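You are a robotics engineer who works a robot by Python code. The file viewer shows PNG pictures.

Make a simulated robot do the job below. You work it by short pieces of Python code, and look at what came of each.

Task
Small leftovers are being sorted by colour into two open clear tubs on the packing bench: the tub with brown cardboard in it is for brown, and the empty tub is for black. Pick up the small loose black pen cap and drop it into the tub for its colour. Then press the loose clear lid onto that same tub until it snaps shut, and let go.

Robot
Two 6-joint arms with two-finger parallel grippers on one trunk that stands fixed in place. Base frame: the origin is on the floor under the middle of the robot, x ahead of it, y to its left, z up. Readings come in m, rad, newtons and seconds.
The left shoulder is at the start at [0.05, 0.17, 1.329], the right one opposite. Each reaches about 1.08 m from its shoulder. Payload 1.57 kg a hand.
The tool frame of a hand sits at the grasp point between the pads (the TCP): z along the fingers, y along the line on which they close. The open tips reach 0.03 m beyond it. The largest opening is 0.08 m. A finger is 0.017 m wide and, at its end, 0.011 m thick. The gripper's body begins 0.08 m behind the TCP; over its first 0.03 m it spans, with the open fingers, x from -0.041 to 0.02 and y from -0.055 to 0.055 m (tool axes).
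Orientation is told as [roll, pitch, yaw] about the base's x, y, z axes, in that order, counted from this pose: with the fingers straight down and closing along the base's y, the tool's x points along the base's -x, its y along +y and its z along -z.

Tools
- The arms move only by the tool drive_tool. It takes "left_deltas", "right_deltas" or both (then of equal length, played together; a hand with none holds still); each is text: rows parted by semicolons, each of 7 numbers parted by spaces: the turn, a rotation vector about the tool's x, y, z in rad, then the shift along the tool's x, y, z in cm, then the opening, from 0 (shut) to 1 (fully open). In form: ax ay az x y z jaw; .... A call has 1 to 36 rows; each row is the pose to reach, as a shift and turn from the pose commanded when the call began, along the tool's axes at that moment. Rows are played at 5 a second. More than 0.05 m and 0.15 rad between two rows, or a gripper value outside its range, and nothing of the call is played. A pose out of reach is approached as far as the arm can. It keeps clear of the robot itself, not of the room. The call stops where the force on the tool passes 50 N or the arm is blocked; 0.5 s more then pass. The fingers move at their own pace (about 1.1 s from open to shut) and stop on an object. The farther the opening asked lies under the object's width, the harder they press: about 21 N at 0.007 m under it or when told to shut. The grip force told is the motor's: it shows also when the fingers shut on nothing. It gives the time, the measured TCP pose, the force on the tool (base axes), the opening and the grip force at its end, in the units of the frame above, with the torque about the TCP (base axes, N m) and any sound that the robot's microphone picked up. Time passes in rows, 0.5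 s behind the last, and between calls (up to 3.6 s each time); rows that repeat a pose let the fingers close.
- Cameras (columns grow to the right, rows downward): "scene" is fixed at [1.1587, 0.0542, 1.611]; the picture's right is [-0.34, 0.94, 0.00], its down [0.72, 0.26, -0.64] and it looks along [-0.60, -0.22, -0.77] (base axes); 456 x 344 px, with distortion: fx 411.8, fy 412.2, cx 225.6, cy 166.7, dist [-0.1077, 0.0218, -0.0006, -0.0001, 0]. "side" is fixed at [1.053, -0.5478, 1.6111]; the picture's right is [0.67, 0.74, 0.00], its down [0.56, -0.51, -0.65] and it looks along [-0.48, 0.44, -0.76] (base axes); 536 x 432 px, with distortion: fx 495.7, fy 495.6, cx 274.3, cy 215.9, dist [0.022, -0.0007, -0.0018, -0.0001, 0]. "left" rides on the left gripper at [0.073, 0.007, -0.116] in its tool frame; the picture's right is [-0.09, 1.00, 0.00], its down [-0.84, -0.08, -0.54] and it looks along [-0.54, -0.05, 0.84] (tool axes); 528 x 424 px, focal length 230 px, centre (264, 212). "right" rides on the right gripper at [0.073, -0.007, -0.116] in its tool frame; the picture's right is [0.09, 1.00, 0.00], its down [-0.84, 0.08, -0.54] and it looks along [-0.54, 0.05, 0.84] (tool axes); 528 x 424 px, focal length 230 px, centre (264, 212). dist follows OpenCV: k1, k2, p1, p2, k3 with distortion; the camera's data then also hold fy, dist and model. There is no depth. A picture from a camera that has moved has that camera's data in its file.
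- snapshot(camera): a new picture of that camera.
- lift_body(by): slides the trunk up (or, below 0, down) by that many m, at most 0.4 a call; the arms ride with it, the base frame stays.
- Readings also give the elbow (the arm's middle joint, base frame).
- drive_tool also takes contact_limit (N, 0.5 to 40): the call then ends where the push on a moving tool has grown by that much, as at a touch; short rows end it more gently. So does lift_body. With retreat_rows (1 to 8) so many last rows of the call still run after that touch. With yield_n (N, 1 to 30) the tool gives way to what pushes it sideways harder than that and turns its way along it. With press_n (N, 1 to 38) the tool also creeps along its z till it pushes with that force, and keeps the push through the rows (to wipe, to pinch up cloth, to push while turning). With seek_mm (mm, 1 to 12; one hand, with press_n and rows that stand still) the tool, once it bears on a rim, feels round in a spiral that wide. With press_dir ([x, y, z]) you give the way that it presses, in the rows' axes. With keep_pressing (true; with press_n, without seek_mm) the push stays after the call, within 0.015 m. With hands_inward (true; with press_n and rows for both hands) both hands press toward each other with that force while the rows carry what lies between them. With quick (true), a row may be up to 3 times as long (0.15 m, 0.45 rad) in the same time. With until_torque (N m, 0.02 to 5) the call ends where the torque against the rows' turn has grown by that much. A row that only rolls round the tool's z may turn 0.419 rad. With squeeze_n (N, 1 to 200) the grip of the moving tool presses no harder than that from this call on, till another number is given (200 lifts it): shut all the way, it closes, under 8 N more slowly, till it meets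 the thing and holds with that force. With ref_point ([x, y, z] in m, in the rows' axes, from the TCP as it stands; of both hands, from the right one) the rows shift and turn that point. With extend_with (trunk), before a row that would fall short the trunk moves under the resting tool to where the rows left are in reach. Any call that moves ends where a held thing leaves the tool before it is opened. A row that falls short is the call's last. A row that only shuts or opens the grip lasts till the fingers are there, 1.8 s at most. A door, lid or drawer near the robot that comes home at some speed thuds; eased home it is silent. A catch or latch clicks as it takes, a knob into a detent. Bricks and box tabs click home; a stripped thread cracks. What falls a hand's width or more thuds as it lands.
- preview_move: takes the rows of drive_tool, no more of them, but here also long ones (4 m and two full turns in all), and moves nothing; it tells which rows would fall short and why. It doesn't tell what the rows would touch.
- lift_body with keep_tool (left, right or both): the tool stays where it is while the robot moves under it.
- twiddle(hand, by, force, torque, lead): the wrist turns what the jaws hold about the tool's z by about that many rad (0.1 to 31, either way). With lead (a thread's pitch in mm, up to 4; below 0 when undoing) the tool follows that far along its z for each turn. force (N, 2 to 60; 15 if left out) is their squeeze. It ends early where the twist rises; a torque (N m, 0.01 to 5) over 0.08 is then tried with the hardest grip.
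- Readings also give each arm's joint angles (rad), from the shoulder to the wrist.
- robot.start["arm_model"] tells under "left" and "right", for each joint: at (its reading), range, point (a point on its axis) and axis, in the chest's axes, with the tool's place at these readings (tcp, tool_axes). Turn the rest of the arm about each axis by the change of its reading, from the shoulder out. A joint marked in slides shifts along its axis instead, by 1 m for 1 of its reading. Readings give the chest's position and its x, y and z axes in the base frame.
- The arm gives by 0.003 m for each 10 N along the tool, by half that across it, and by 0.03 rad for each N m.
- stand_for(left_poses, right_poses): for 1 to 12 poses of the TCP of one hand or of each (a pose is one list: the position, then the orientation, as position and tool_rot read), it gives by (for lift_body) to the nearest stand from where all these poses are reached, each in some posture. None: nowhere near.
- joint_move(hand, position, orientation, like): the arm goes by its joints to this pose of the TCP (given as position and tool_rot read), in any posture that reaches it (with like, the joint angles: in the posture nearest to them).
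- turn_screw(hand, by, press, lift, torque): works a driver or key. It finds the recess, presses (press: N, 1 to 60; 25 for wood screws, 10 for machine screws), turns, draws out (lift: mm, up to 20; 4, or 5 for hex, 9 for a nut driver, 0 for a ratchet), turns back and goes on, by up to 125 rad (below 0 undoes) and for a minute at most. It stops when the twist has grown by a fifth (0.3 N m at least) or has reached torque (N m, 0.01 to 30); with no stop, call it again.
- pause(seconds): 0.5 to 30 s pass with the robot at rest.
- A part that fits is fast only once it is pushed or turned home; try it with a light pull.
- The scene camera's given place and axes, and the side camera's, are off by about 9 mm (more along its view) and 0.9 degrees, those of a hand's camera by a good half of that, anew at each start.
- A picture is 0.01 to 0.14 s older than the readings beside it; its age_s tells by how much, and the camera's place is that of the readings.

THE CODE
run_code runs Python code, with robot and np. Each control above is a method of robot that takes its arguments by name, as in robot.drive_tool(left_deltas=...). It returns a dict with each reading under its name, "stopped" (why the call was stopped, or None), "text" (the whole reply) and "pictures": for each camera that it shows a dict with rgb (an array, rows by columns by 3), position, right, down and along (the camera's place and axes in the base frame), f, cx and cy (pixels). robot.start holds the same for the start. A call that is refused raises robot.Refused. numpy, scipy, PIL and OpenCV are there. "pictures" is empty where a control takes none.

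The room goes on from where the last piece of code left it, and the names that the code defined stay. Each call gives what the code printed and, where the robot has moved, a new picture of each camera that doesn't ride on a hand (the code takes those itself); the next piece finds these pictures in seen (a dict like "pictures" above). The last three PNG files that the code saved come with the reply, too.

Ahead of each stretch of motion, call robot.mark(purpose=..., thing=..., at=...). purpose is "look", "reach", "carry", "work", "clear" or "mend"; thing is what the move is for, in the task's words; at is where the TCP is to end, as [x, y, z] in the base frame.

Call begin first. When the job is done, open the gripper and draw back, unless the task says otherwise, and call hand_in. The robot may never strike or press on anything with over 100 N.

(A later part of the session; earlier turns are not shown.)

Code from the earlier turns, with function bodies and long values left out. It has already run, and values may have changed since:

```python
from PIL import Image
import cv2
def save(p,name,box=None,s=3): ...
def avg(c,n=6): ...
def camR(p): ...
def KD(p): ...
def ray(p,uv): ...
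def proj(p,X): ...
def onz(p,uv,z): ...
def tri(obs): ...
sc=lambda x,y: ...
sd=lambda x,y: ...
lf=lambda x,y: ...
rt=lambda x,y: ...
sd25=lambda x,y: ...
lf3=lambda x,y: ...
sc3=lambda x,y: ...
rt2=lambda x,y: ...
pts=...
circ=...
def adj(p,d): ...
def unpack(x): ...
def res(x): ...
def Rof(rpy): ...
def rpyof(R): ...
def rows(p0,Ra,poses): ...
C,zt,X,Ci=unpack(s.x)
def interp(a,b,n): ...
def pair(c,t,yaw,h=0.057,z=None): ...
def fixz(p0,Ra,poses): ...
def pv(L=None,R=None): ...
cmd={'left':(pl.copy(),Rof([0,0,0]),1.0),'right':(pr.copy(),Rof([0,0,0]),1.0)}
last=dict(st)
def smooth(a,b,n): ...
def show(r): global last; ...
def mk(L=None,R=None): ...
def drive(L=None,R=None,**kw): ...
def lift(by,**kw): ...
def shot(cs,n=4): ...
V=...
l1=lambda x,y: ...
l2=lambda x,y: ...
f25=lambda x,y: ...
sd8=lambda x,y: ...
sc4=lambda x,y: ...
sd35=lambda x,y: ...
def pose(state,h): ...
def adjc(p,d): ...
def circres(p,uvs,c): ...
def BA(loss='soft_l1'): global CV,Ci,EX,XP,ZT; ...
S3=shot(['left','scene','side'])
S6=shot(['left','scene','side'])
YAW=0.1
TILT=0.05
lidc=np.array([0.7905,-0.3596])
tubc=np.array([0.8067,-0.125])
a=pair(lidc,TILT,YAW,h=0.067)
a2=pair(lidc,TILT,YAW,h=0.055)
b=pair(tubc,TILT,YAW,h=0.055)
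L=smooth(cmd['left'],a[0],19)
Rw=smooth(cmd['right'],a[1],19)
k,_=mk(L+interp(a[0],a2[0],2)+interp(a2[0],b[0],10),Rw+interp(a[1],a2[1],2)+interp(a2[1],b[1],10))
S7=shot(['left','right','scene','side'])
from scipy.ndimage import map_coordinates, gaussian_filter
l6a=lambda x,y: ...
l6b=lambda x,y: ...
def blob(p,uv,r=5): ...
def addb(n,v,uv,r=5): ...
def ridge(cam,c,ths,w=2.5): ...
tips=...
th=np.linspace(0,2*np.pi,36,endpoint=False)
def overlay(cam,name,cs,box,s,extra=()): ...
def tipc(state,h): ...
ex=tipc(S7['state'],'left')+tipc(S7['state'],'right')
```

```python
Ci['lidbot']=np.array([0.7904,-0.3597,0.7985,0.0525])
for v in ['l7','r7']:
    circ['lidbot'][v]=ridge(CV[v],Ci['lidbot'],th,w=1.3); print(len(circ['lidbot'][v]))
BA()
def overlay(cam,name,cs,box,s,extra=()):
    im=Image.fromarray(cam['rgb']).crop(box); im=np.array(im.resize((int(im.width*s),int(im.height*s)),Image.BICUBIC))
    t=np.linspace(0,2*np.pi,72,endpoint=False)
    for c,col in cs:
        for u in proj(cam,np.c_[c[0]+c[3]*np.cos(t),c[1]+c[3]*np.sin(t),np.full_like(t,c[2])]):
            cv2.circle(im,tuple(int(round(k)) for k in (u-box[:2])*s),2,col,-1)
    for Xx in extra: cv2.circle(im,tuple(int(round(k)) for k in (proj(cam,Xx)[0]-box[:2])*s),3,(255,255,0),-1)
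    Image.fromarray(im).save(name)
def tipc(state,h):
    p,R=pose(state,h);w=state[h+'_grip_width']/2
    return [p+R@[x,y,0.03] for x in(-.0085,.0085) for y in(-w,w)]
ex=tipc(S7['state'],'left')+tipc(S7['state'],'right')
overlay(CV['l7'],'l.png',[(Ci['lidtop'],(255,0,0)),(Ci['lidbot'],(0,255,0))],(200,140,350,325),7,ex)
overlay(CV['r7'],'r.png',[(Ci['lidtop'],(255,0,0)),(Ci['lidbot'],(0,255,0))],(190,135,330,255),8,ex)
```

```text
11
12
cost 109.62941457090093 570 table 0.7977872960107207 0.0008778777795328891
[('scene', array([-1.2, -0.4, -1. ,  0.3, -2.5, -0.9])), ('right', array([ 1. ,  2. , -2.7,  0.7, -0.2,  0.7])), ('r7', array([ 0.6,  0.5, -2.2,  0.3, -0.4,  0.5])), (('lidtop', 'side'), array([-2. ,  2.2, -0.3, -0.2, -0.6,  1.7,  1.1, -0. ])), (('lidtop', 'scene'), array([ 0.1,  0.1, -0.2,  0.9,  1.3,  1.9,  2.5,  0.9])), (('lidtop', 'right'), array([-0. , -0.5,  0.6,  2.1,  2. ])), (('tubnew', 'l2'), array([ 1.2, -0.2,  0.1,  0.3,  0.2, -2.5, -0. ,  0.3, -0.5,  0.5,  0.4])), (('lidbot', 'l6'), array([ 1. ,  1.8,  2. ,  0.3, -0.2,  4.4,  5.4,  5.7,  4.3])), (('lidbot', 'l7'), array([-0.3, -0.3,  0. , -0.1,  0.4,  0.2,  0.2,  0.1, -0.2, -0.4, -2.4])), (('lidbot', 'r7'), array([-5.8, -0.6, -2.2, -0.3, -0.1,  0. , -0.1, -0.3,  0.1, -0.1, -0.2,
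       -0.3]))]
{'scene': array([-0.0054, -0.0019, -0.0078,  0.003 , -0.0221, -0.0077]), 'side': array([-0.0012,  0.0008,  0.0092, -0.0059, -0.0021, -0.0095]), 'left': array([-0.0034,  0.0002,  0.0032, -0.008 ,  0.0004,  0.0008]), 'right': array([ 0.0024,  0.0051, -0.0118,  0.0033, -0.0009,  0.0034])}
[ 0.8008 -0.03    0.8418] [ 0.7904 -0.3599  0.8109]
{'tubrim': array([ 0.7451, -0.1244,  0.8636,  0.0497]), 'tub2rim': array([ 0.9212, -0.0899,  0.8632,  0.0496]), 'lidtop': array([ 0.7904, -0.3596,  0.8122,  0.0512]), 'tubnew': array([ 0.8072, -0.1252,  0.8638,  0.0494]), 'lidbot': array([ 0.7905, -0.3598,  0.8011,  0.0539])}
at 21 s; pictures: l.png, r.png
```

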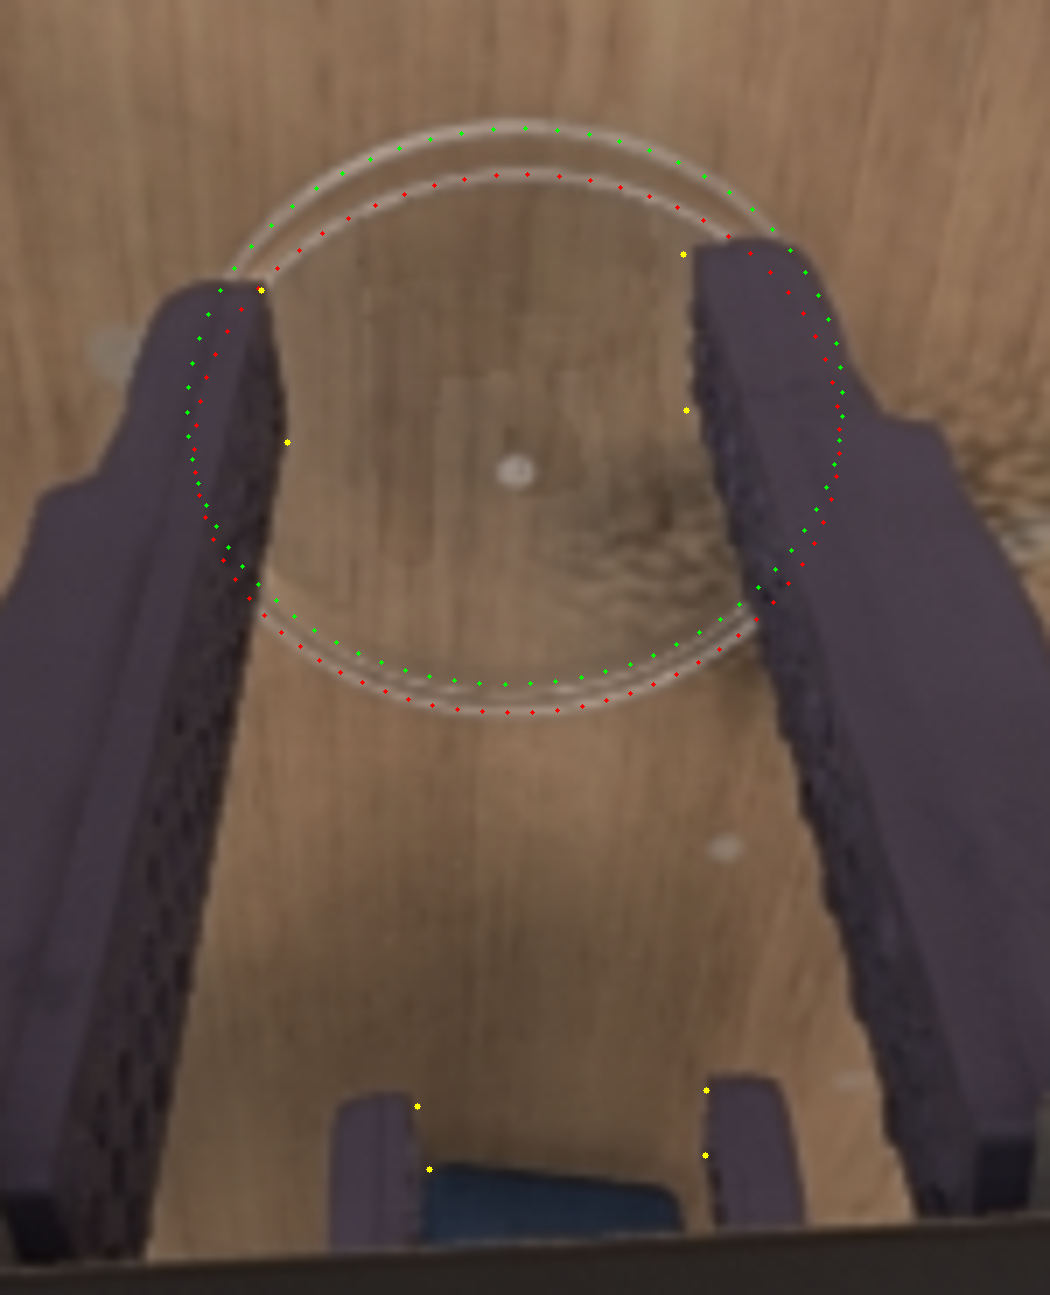

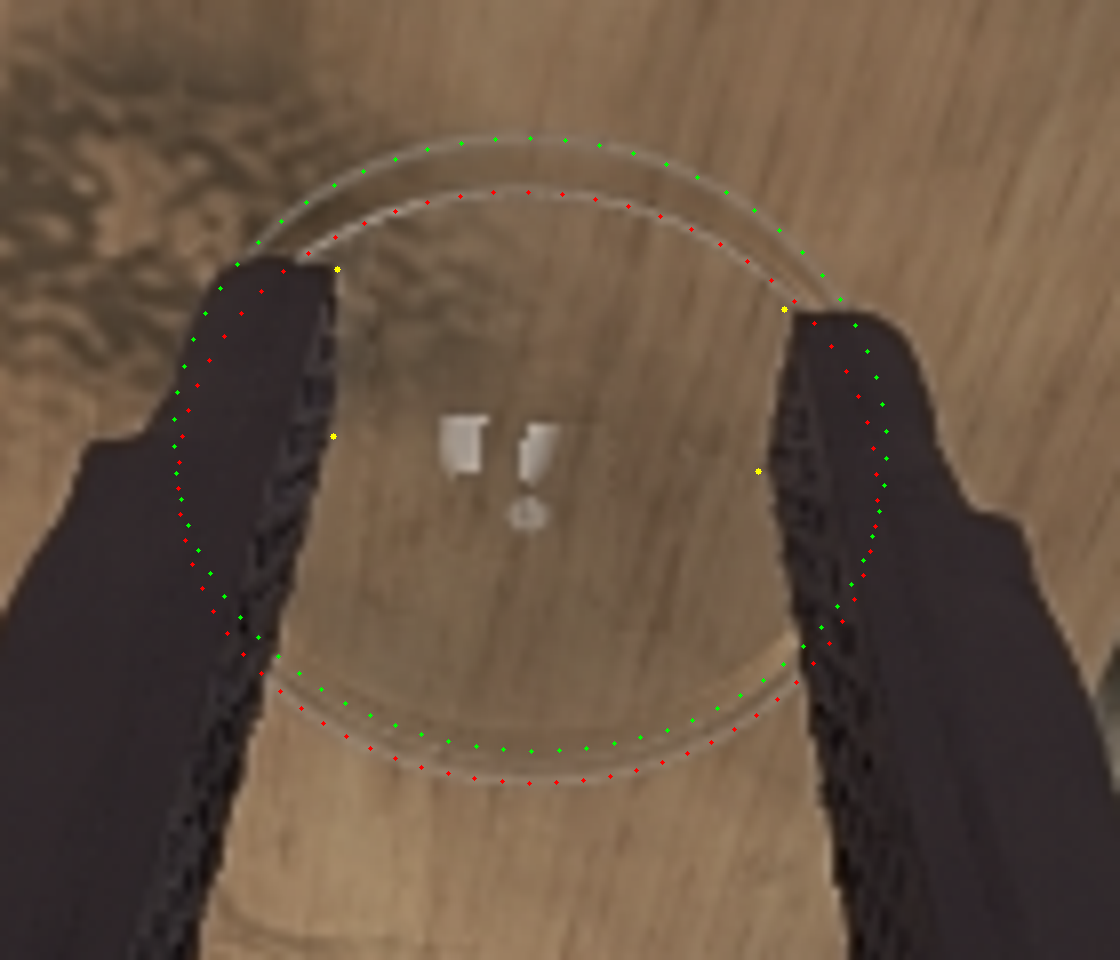

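```python
robot.mark(purpose='reach',thing='clear lid',at=[0.784,-0.293,0.832])
r=lift(-0.085)
S8=shot(['left','right','scene','side'])
def cam(S,c): return adjc(S[c],EX[c])
ex=tipc(S8['state'],'left')+tipc(S8['state'],'right')
overlay(cam(S8,'left'),'l.png',[(Ci['lidtop'],(255,0,0)),(Ci['lidbot'],(0,255,0))],(190,150,360,325),7,ex)
overlay(cam(S8,'right'),'r.png',[(Ci['lidtop'],(255,0,0)),(Ci['lidbot'],(0,255,0))],(180,145,340,290),7,ex)
save(S8['scene'],'a.png',(40,130,180,280),7)
```

```text
time_s: 22.5
left_position: [0.7815, -0.2928, 0.8316]
left_tool_rot: [-0.005, -0.047, -1.47]
left_wrist_force: [0.1, 0.7, -0.3]
left_ft_torque: [-0.03, 0.02, 0.01]
left_grip_width: 0.0404
left_grasp_force: 0.1
left_joint angles: [-0.553, 0.0, 0.222, 0.237, 0.04, -1.545, -0.918]
right_position: [0.7959, -0.426, 0.8312]
right_tool_rot: [0.002, -0.052, 1.669]
right_wrist_force: [-0.5, -0.2, -0.8]
right_ft_torque: [0.01, 0.0, 0.0]
right_grip_width: 0.0411
right_grasp_force: 0.0
right_joint angles: [0.342, 0.0, 0.197, 0.195, 0.044, -1.595, -2.009]
chest position: [0.0009, -0.0007, 1.052]
at 22 s; pictures: scene, side, l.png, r.png, a.png
```

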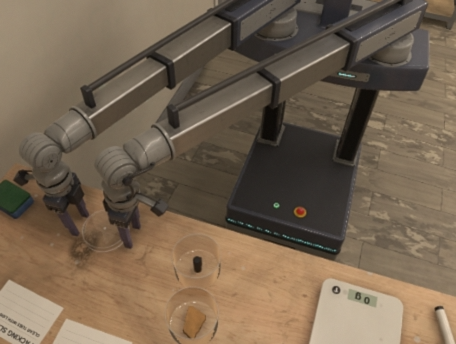

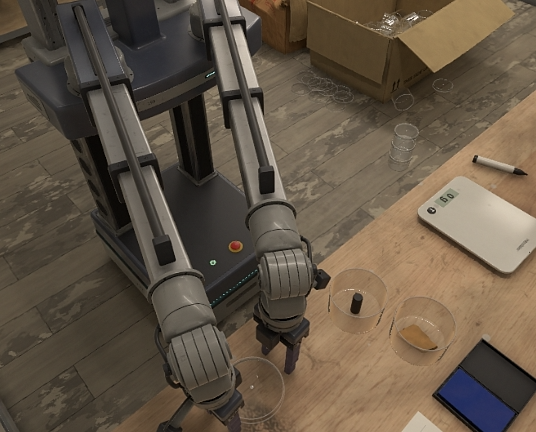

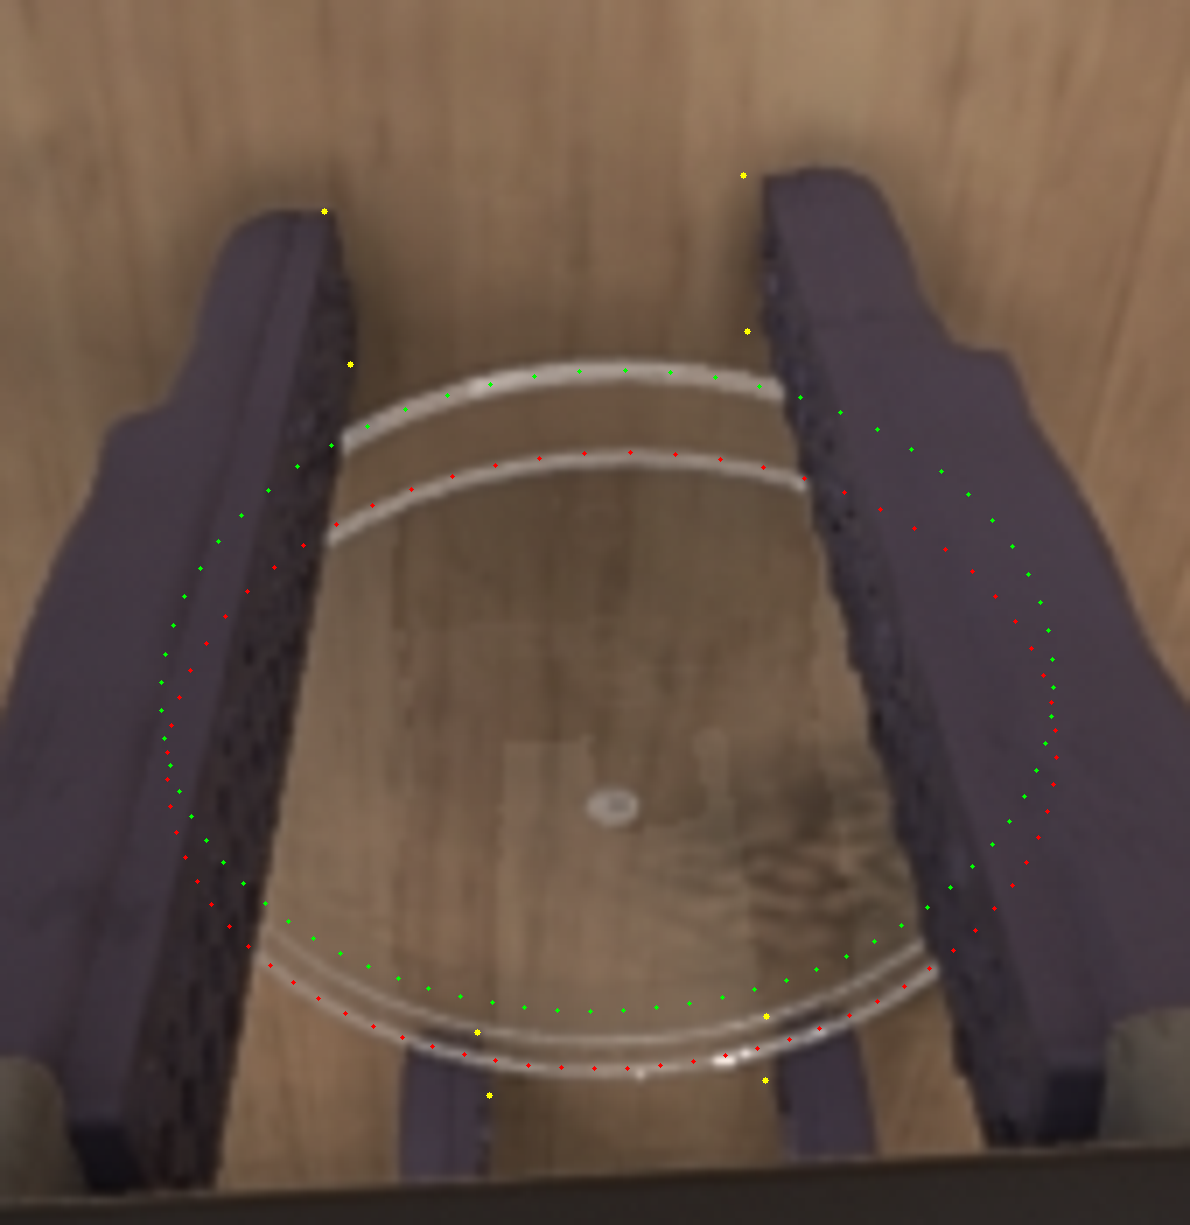

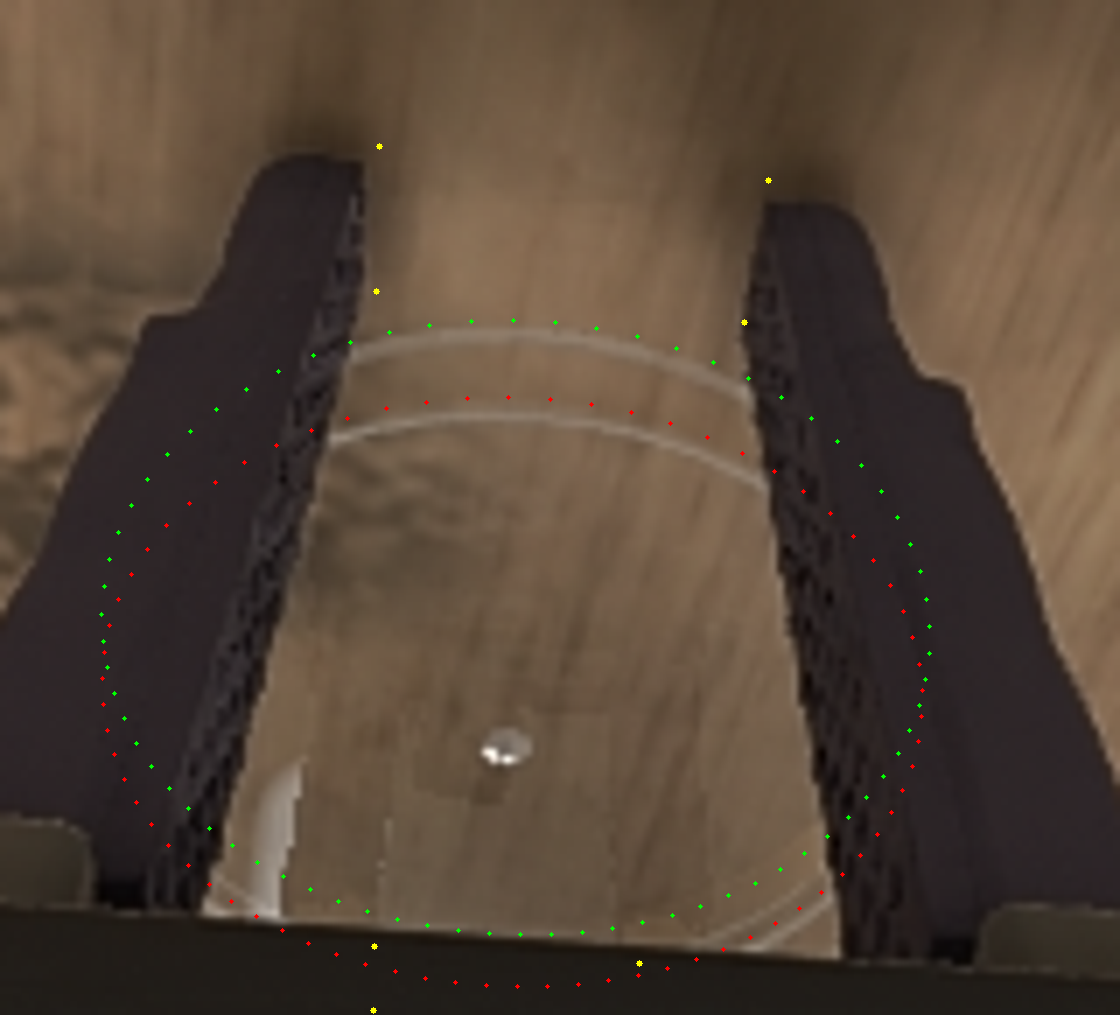

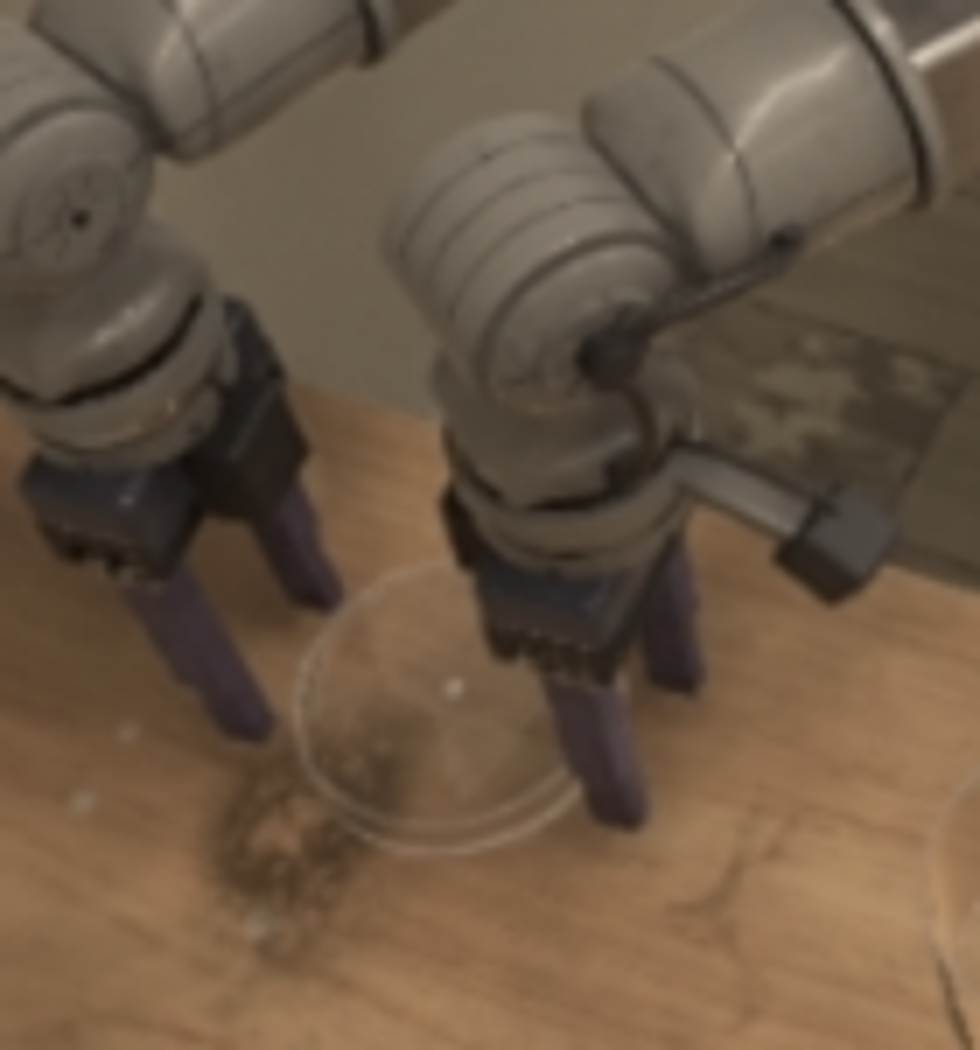

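```python
robot.mark(purpose='reach',thing='clear lid',at=[0.785,-0.302,0.832])
def refpt():
    mid=(cmd['left'][0]+cmd['right'][0])/2
    return [float(v) for v in cmd['right'][1].T@(mid-cmd['right'][0])]
print(refpt())
r=drive(L=[cmd['left']]*9,R=[cmd['right']]*9,press_n=6,hands_inward=True,ref_point=refpt())
S9=shot(['left','right','scene','side'])
ex=tipc(S9['state'],'left')+tipc(S9['state'],'right')
overlay(cam(S9,'left'),'l.png',[(Ci['lidtop'],(255,0,0))],(190,150,360,325),6,ex)
overlay(cam(S9,'right'),'r.png',[(Ci['lidtop'],(255,0,0))],(180,145,340,290),6,ex)
save(S9['scene'],'a.png',(40,130,180,280),7)
```

```text
[-0.06695375182341577, -7.03037755950498e-18, 0.002599541645839196]
time_s: 24.4
left_position: [0.7826, -0.3016, 0.8322]
left_tool_rot: [-0.007, -0.038, -1.473]
left_wrist_force: [-2.5, 4.9, 1.7]
left_mean force: [-1.3, 3.12, 0.55]
left_ft_torque: [0.17, 0.07, -0.1]
left_grip_width: 0.0407
left_grasp_force: 1.2
left_joint angles: [-0.562, 0.0, 0.229, 0.237, 0.037, -1.552, -0.911]
right_position: [0.7962, -0.417, 0.8327]
right_tool_rot: [0.002, -0.042, 1.661]
right_wrist_force: [2.2, -5.7, 0.5]
right_mean force: [1.56, -3.01, 0.0]
right_ft_torque: [-0.18, -0.07, -0.13]
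right_grip_width: 0.0416
right_grasp_force: 0.6
right_joint angles: [0.33, 0.0, 0.195, 0.194, 0.038, -1.588, -1.993]
left joints allow a turn about the tool's z of: [2.094, -3.84]
right joints allow a turn about the tool's z of: [4.887, -0.873]
chest position: [0.0009, -0.0007, 1.052]
at 24 s; pictures: scene, side, l.png, r.png, a.png
```

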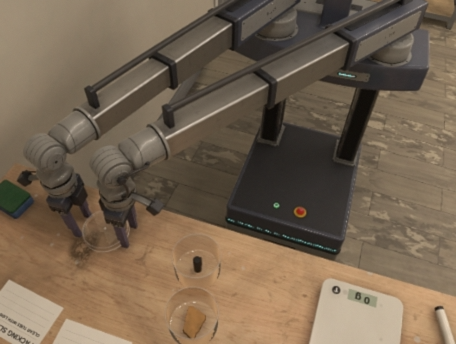

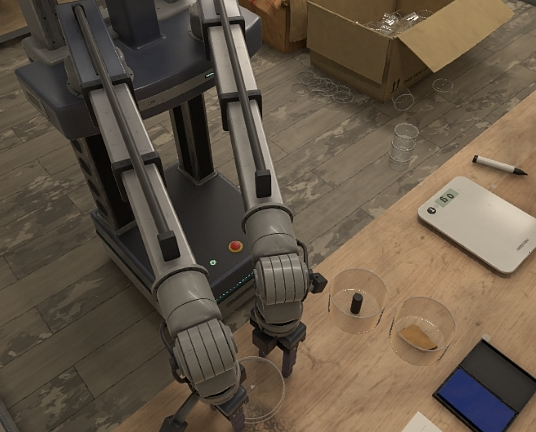

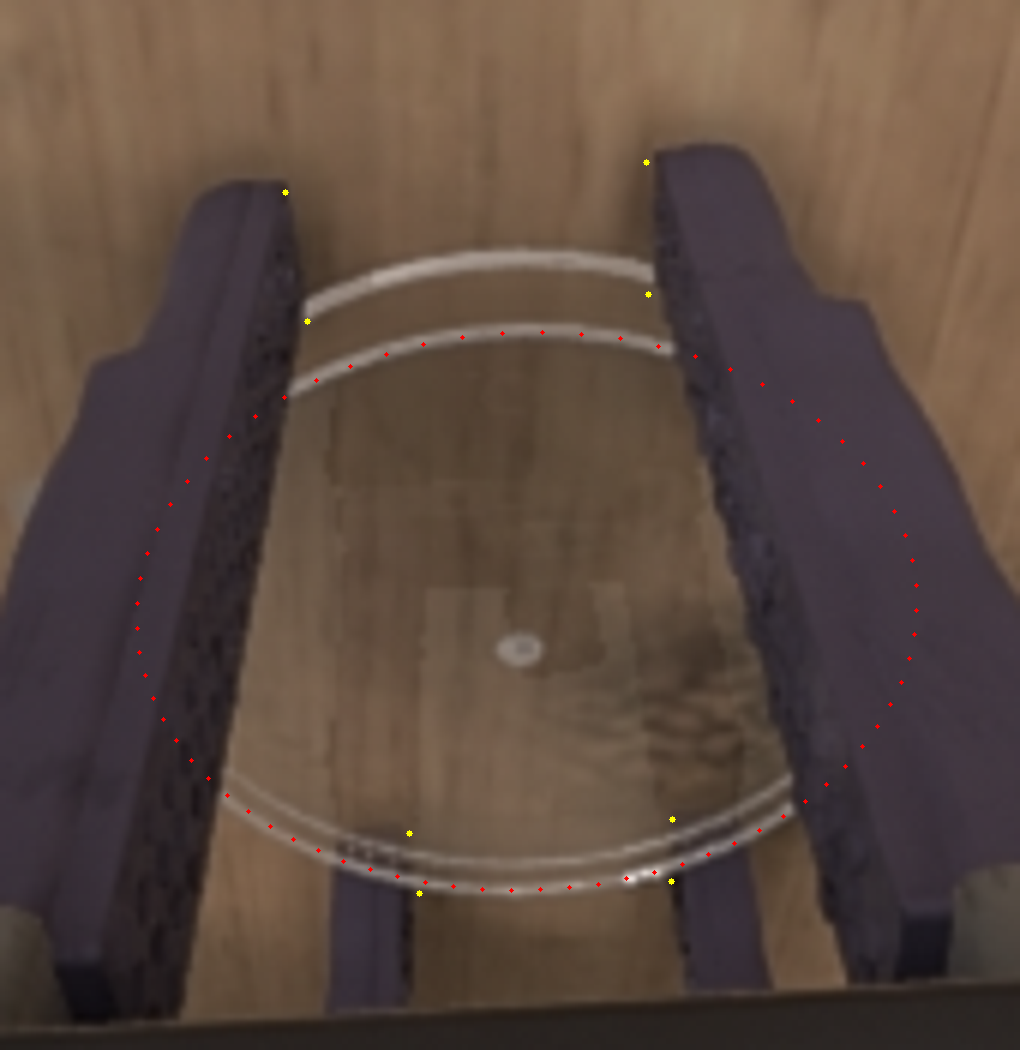

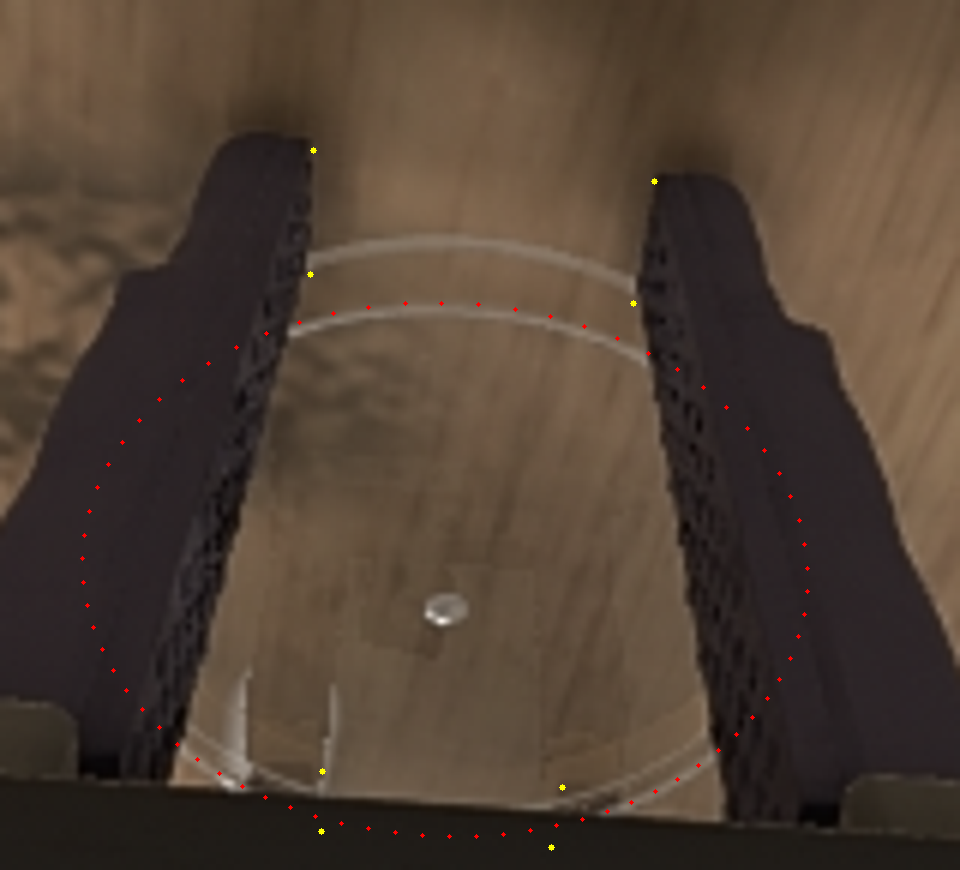

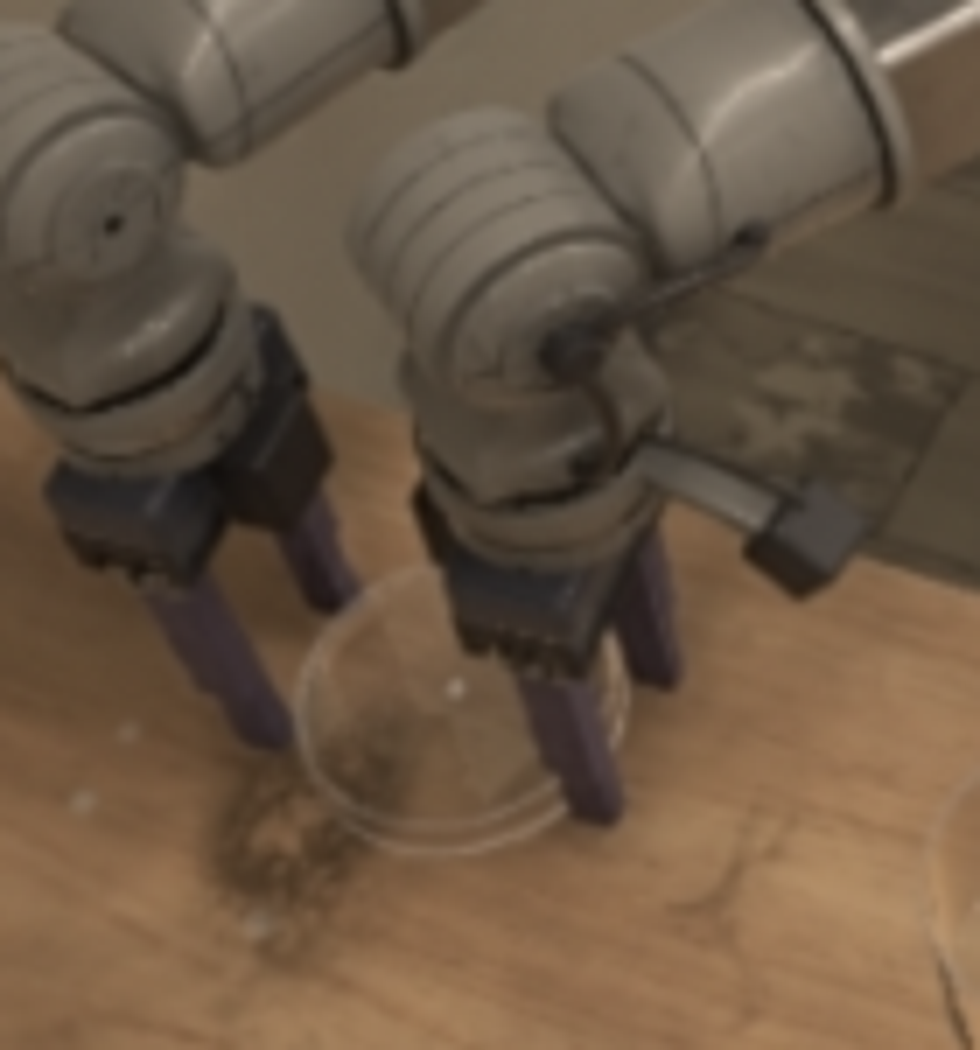

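```python
def sync():
    for h in cmd: cmd[h]=(np.array(last[h+'_position']),cmd[h][1],cmd[h][2])
sync()
robot.mark(purpose='carry',thing='clear lid',at=[0.80,-0.067,0.892])
r=lift(0.08)
S10=shot(['left','right','scene','side'])
ex=tipc(S10['state'],'left')+tipc(S10['state'],'right')
up=Ci['lidtop']+[0,0,0.08,0]
overlay(cam(S10,'left'),'l.png',[(up,(255,0,0))],(190,150,360,325),6,ex)
overlay(cam(S10,'right'),'r.png',[(up,(255,0,0))],(180,145,340,290),6,ex)
overlay(cam(S10,'scene'),'a.png',[(up,(255,0,0)),(Ci['tubnew'],(0,255,0))],(30,130,240,310),6)
```

```text
time_s: 25.9
left_position: [0.7826, -0.301, 0.911]
left_tool_rot: [-0.006, -0.037, -1.473]
left_wrist_force: [-3.7, 6.1, 0.2]
left_ft_torque: [0.21, 0.09, -0.04]
left_grip_width: 0.0407
left_grasp_force: 1.5
left_joint angles: [-0.562, 0.0, 0.229, 0.237, 0.035, -1.552, -0.909]
right_position: [0.7974, -0.4186, 0.9119]
right_tool_rot: [0.002, -0.04, 1.662]
right_wrist_force: [2.9, -6.2, 0.2]
right_ft_torque: [-0.18, -0.12, -0.15]
right_grip_width: 0.0416
right_grasp_force: 0.5
right_joint angles: [0.33, 0.0, 0.195, 0.194, 0.037, -1.588, -1.993]
chest position: [0.0017, -0.0018, 1.132]
at 26 s; pictures: scene, side, l.png, r.png, a.png
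```

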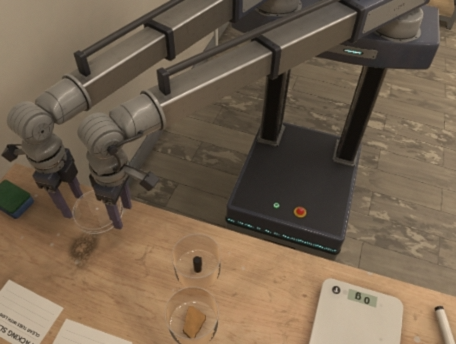

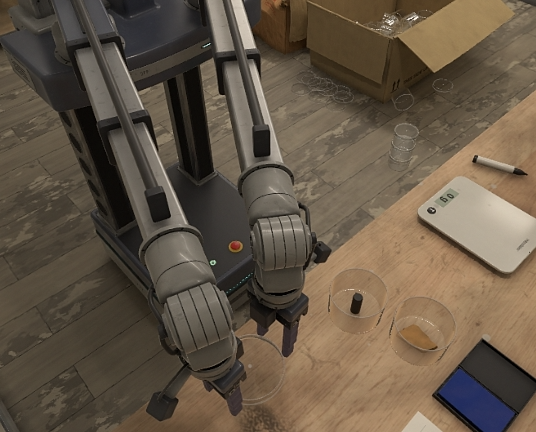

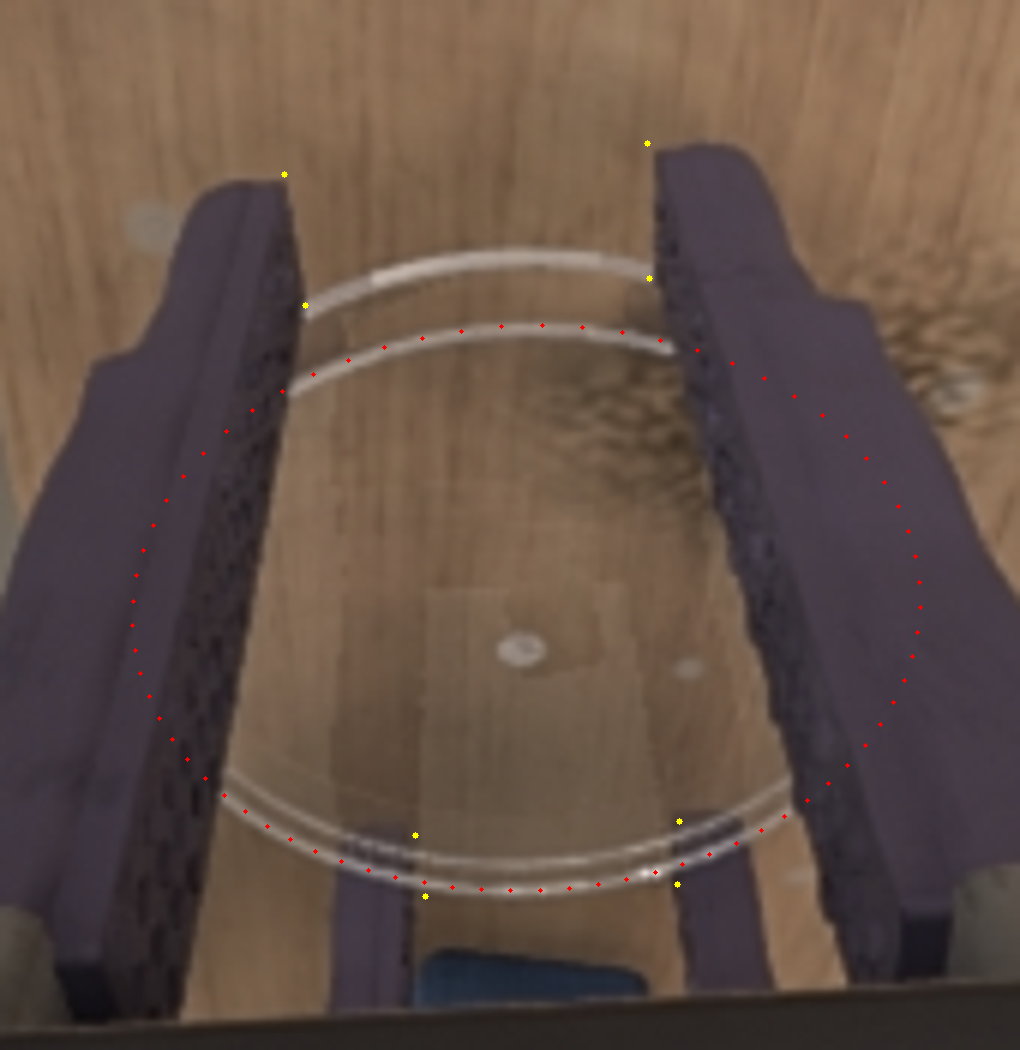

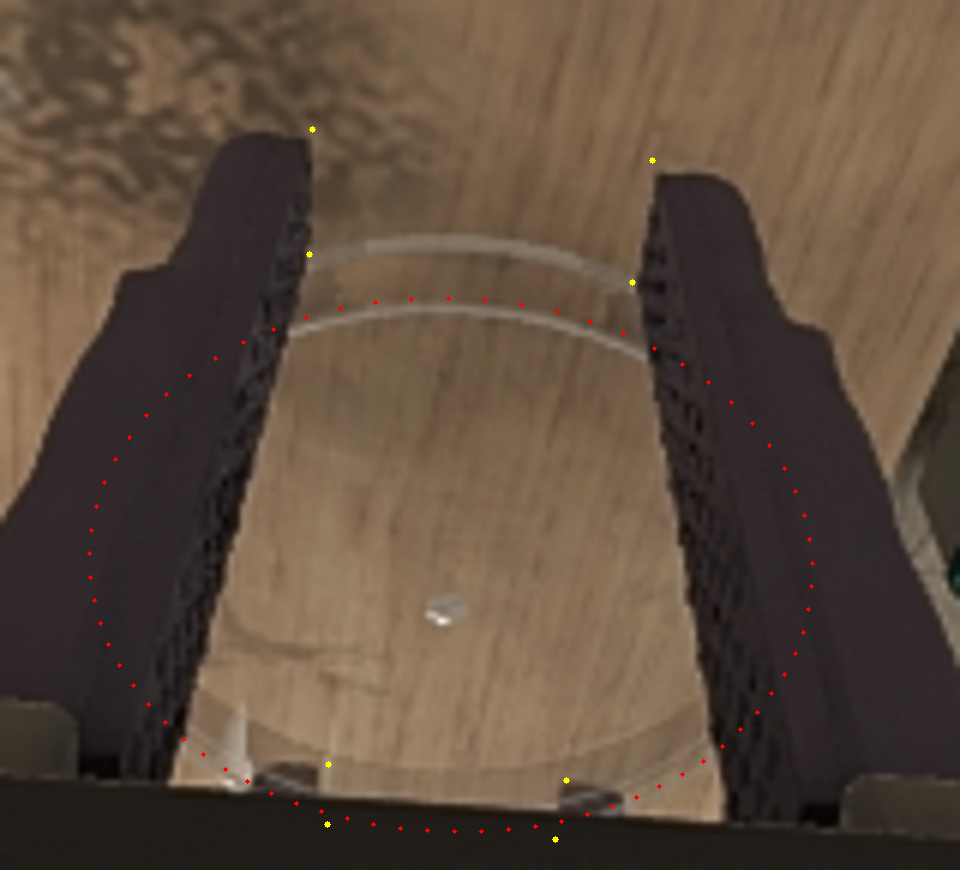

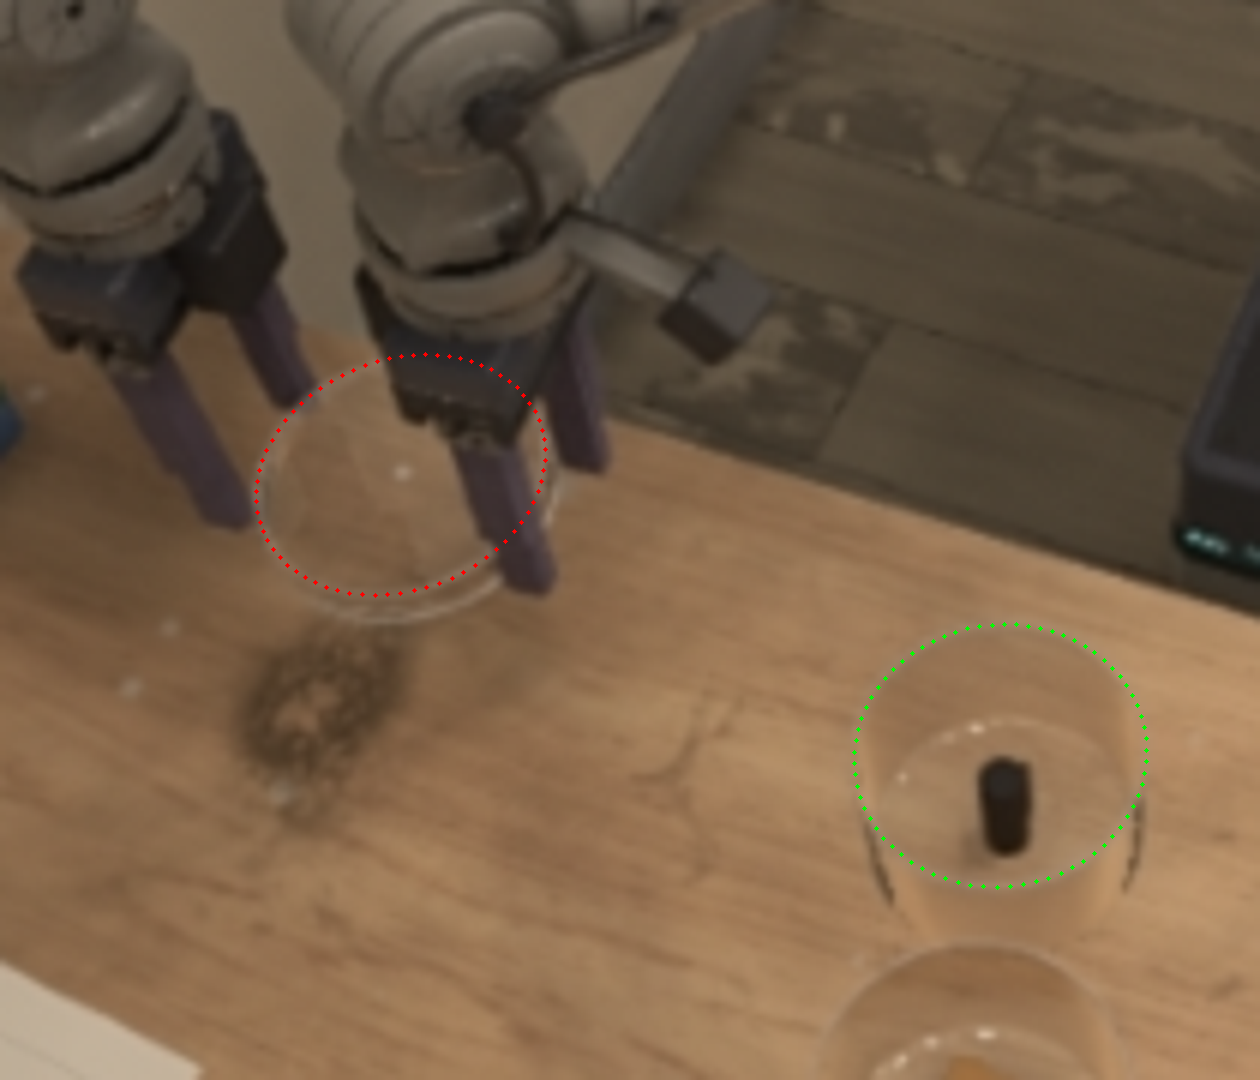

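```python
D=np.array([0.8071-0.7904,-0.1251+0.3597,0])
def shiftrows(D,n,hold=0):
    us=list(0.5-0.5*np.cos(np.pi*np.arange(1,n+1)/n))+[1]*hold
    return [[(cmd[h][0]+u*D,cmd[h][1],cmd[h][2]) for u in us] for h in('left','right')]
for dz in [-0.004,-0.003,-0.002,-0.001,0,0.001,0.002,0.003,0.004]:
    L,Rw=shiftrows(D+[0,0,dz],20)
    t=robot.preview_move(left_deltas=rows(*cmd['left'][:2],L),right_deltas=rows(*cmd['right'][:2],Rw))['text']
    print(dz,[l[:150] for l in t.split('\n')])
```

```text
-0.004 ["left hand would fall short: row 11, 12, 15, 17, 18, 19, 20 (row 11: the arm can't take that pose from this posture; short by 0.01 m and 0.0 rad; no cl", "right hand would fall short: row 11, 12, 15, 17, 18, 19, 20 (row 11: the arm can't take that pose from this posture; short by 0.01 m and 0.0 rad; no c"]
-0.003 ['every row is in reach']
-0.002 ['every row is in reach']
-0.001 ['every row is in reach']
0 ['every row is in reach']
0.001 ['every row is in reach']
0.002 ["left hand would fall short: row 14, 16, 17, 18, 19 (row 14: the arm can't take that pose from this posture; short by 0.008 m and 0.0 rad; no clear pos", "right hand would fall short: row 16, 17, 18, 19 (row 16: the arm can't take that pose from this posture; short by 0.013 m and 0.0 rad; no clear postur"]
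0.003 ["left hand would fall short: row 13, 14, 15, 16, 17, 18, 19, 20 (row 13: the arm can't take that pose from this posture; short by 0.009 m and 0.0 rad; ", "right hand would fall short: row 13, 14, 15, 16, 17, 18, 19, 20 (row 13: the arm can't take that pose from this posture; short by 0.009 m and 0.0 rad;"]
0.004 ["left hand would fall short: row 12, 13, 14, 15, 16, 17, 18, 19, 20 (row 12: the arm can't take that pose from this posture; short by 0.009 m and 0.0 r", "right hand would fall short: row 12, 13, 14, 15, 16, 17, 18, 19, 20 (row 12: the arm can't take that pose from this posture; short by 0.009 m and 0.0 "]
at 26 s; pictures: scene, side
```

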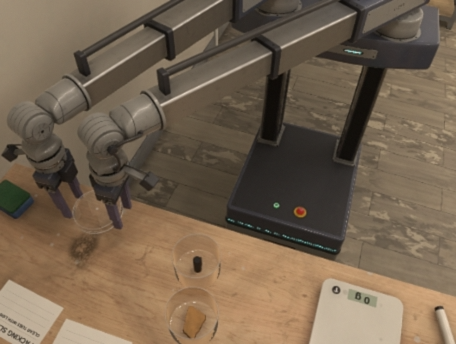

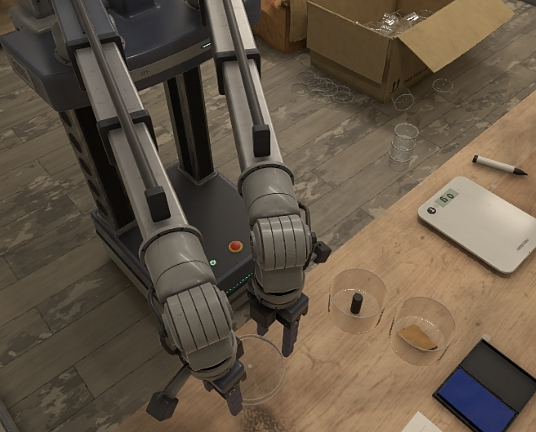

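```python
def drive_raw(L,R,**kw):
    k={}
    if L: k['left_deltas']=rows(*cmd['left'][:2],L)
    if R: k['right_deltas']=rows(*cmd['right'][:2],R)
    r=robot.drive_tool(**k,**kw)
    if L: cmd['left']=L[-1]
    if R: cmd['right']=R[-1]
    show(r); return r
robot.mark(purpose='carry',thing='clear lid',at=[0.80,-0.067,0.892])
L,Rw=shiftrows(D+[0,0,-0.001],20)
r=drive_raw(L,Rw,press_n=7,hands_inward=True,ref_point=refpt())
S11=shot(['left','right','scene','side'])
def views(S,lid):
    cs=[(lid,(255,0,0)),(Ci['tubnew'],(0,255,0))]
    overlay(cam(S,'left'),'l.png',cs,(170,130,380,325),6)
    overlay(cam(S,'right'),'r.png',cs,(160,120,360,290),6)
    overlay(cam(S,'scene'),'a.png',cs,(140,190,260,310),9)
views(S11,up+np.r_[D,0])
```

```text
time_s: 30.4
left_position: [0.8027, -0.0887, 0.9117]
left_tool_rot: [0.0, -0.061, -1.467]
left_wrist_force: [0.8, 5.9, 0.8]
left_ft_torque: [-0.48, 0.03, 0.05]
left_grip_width: 0.04
left_grasp_force: 0.0
left_joint angles: [-0.316, 0.0, 0.19, 0.199, 0.056, -1.546, -1.152]
right_position: [0.8103, -0.1598, 0.9114]
right_tool_rot: [0.002, -0.06, 1.669]
right_wrist_force: [-0.9, -4.5, 0.4]
right_ft_torque: [0.46, -0.04, 0.05]
right_grip_width: 0.041
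right_grasp_force: 0.0
right_joint angles: [0.003, 0.0, 0.182, 0.178, 0.059, -1.578, -1.67]
left joints allow a turn about the tool's z of: [1.745, -2.618]
right joints allow a turn about the tool's z of: [2.618, -1.222]
chest position: [0.001, 0.0007, 1.1335]
at 30 s; pictures: scene, side, l.png, r.png, a.png
```

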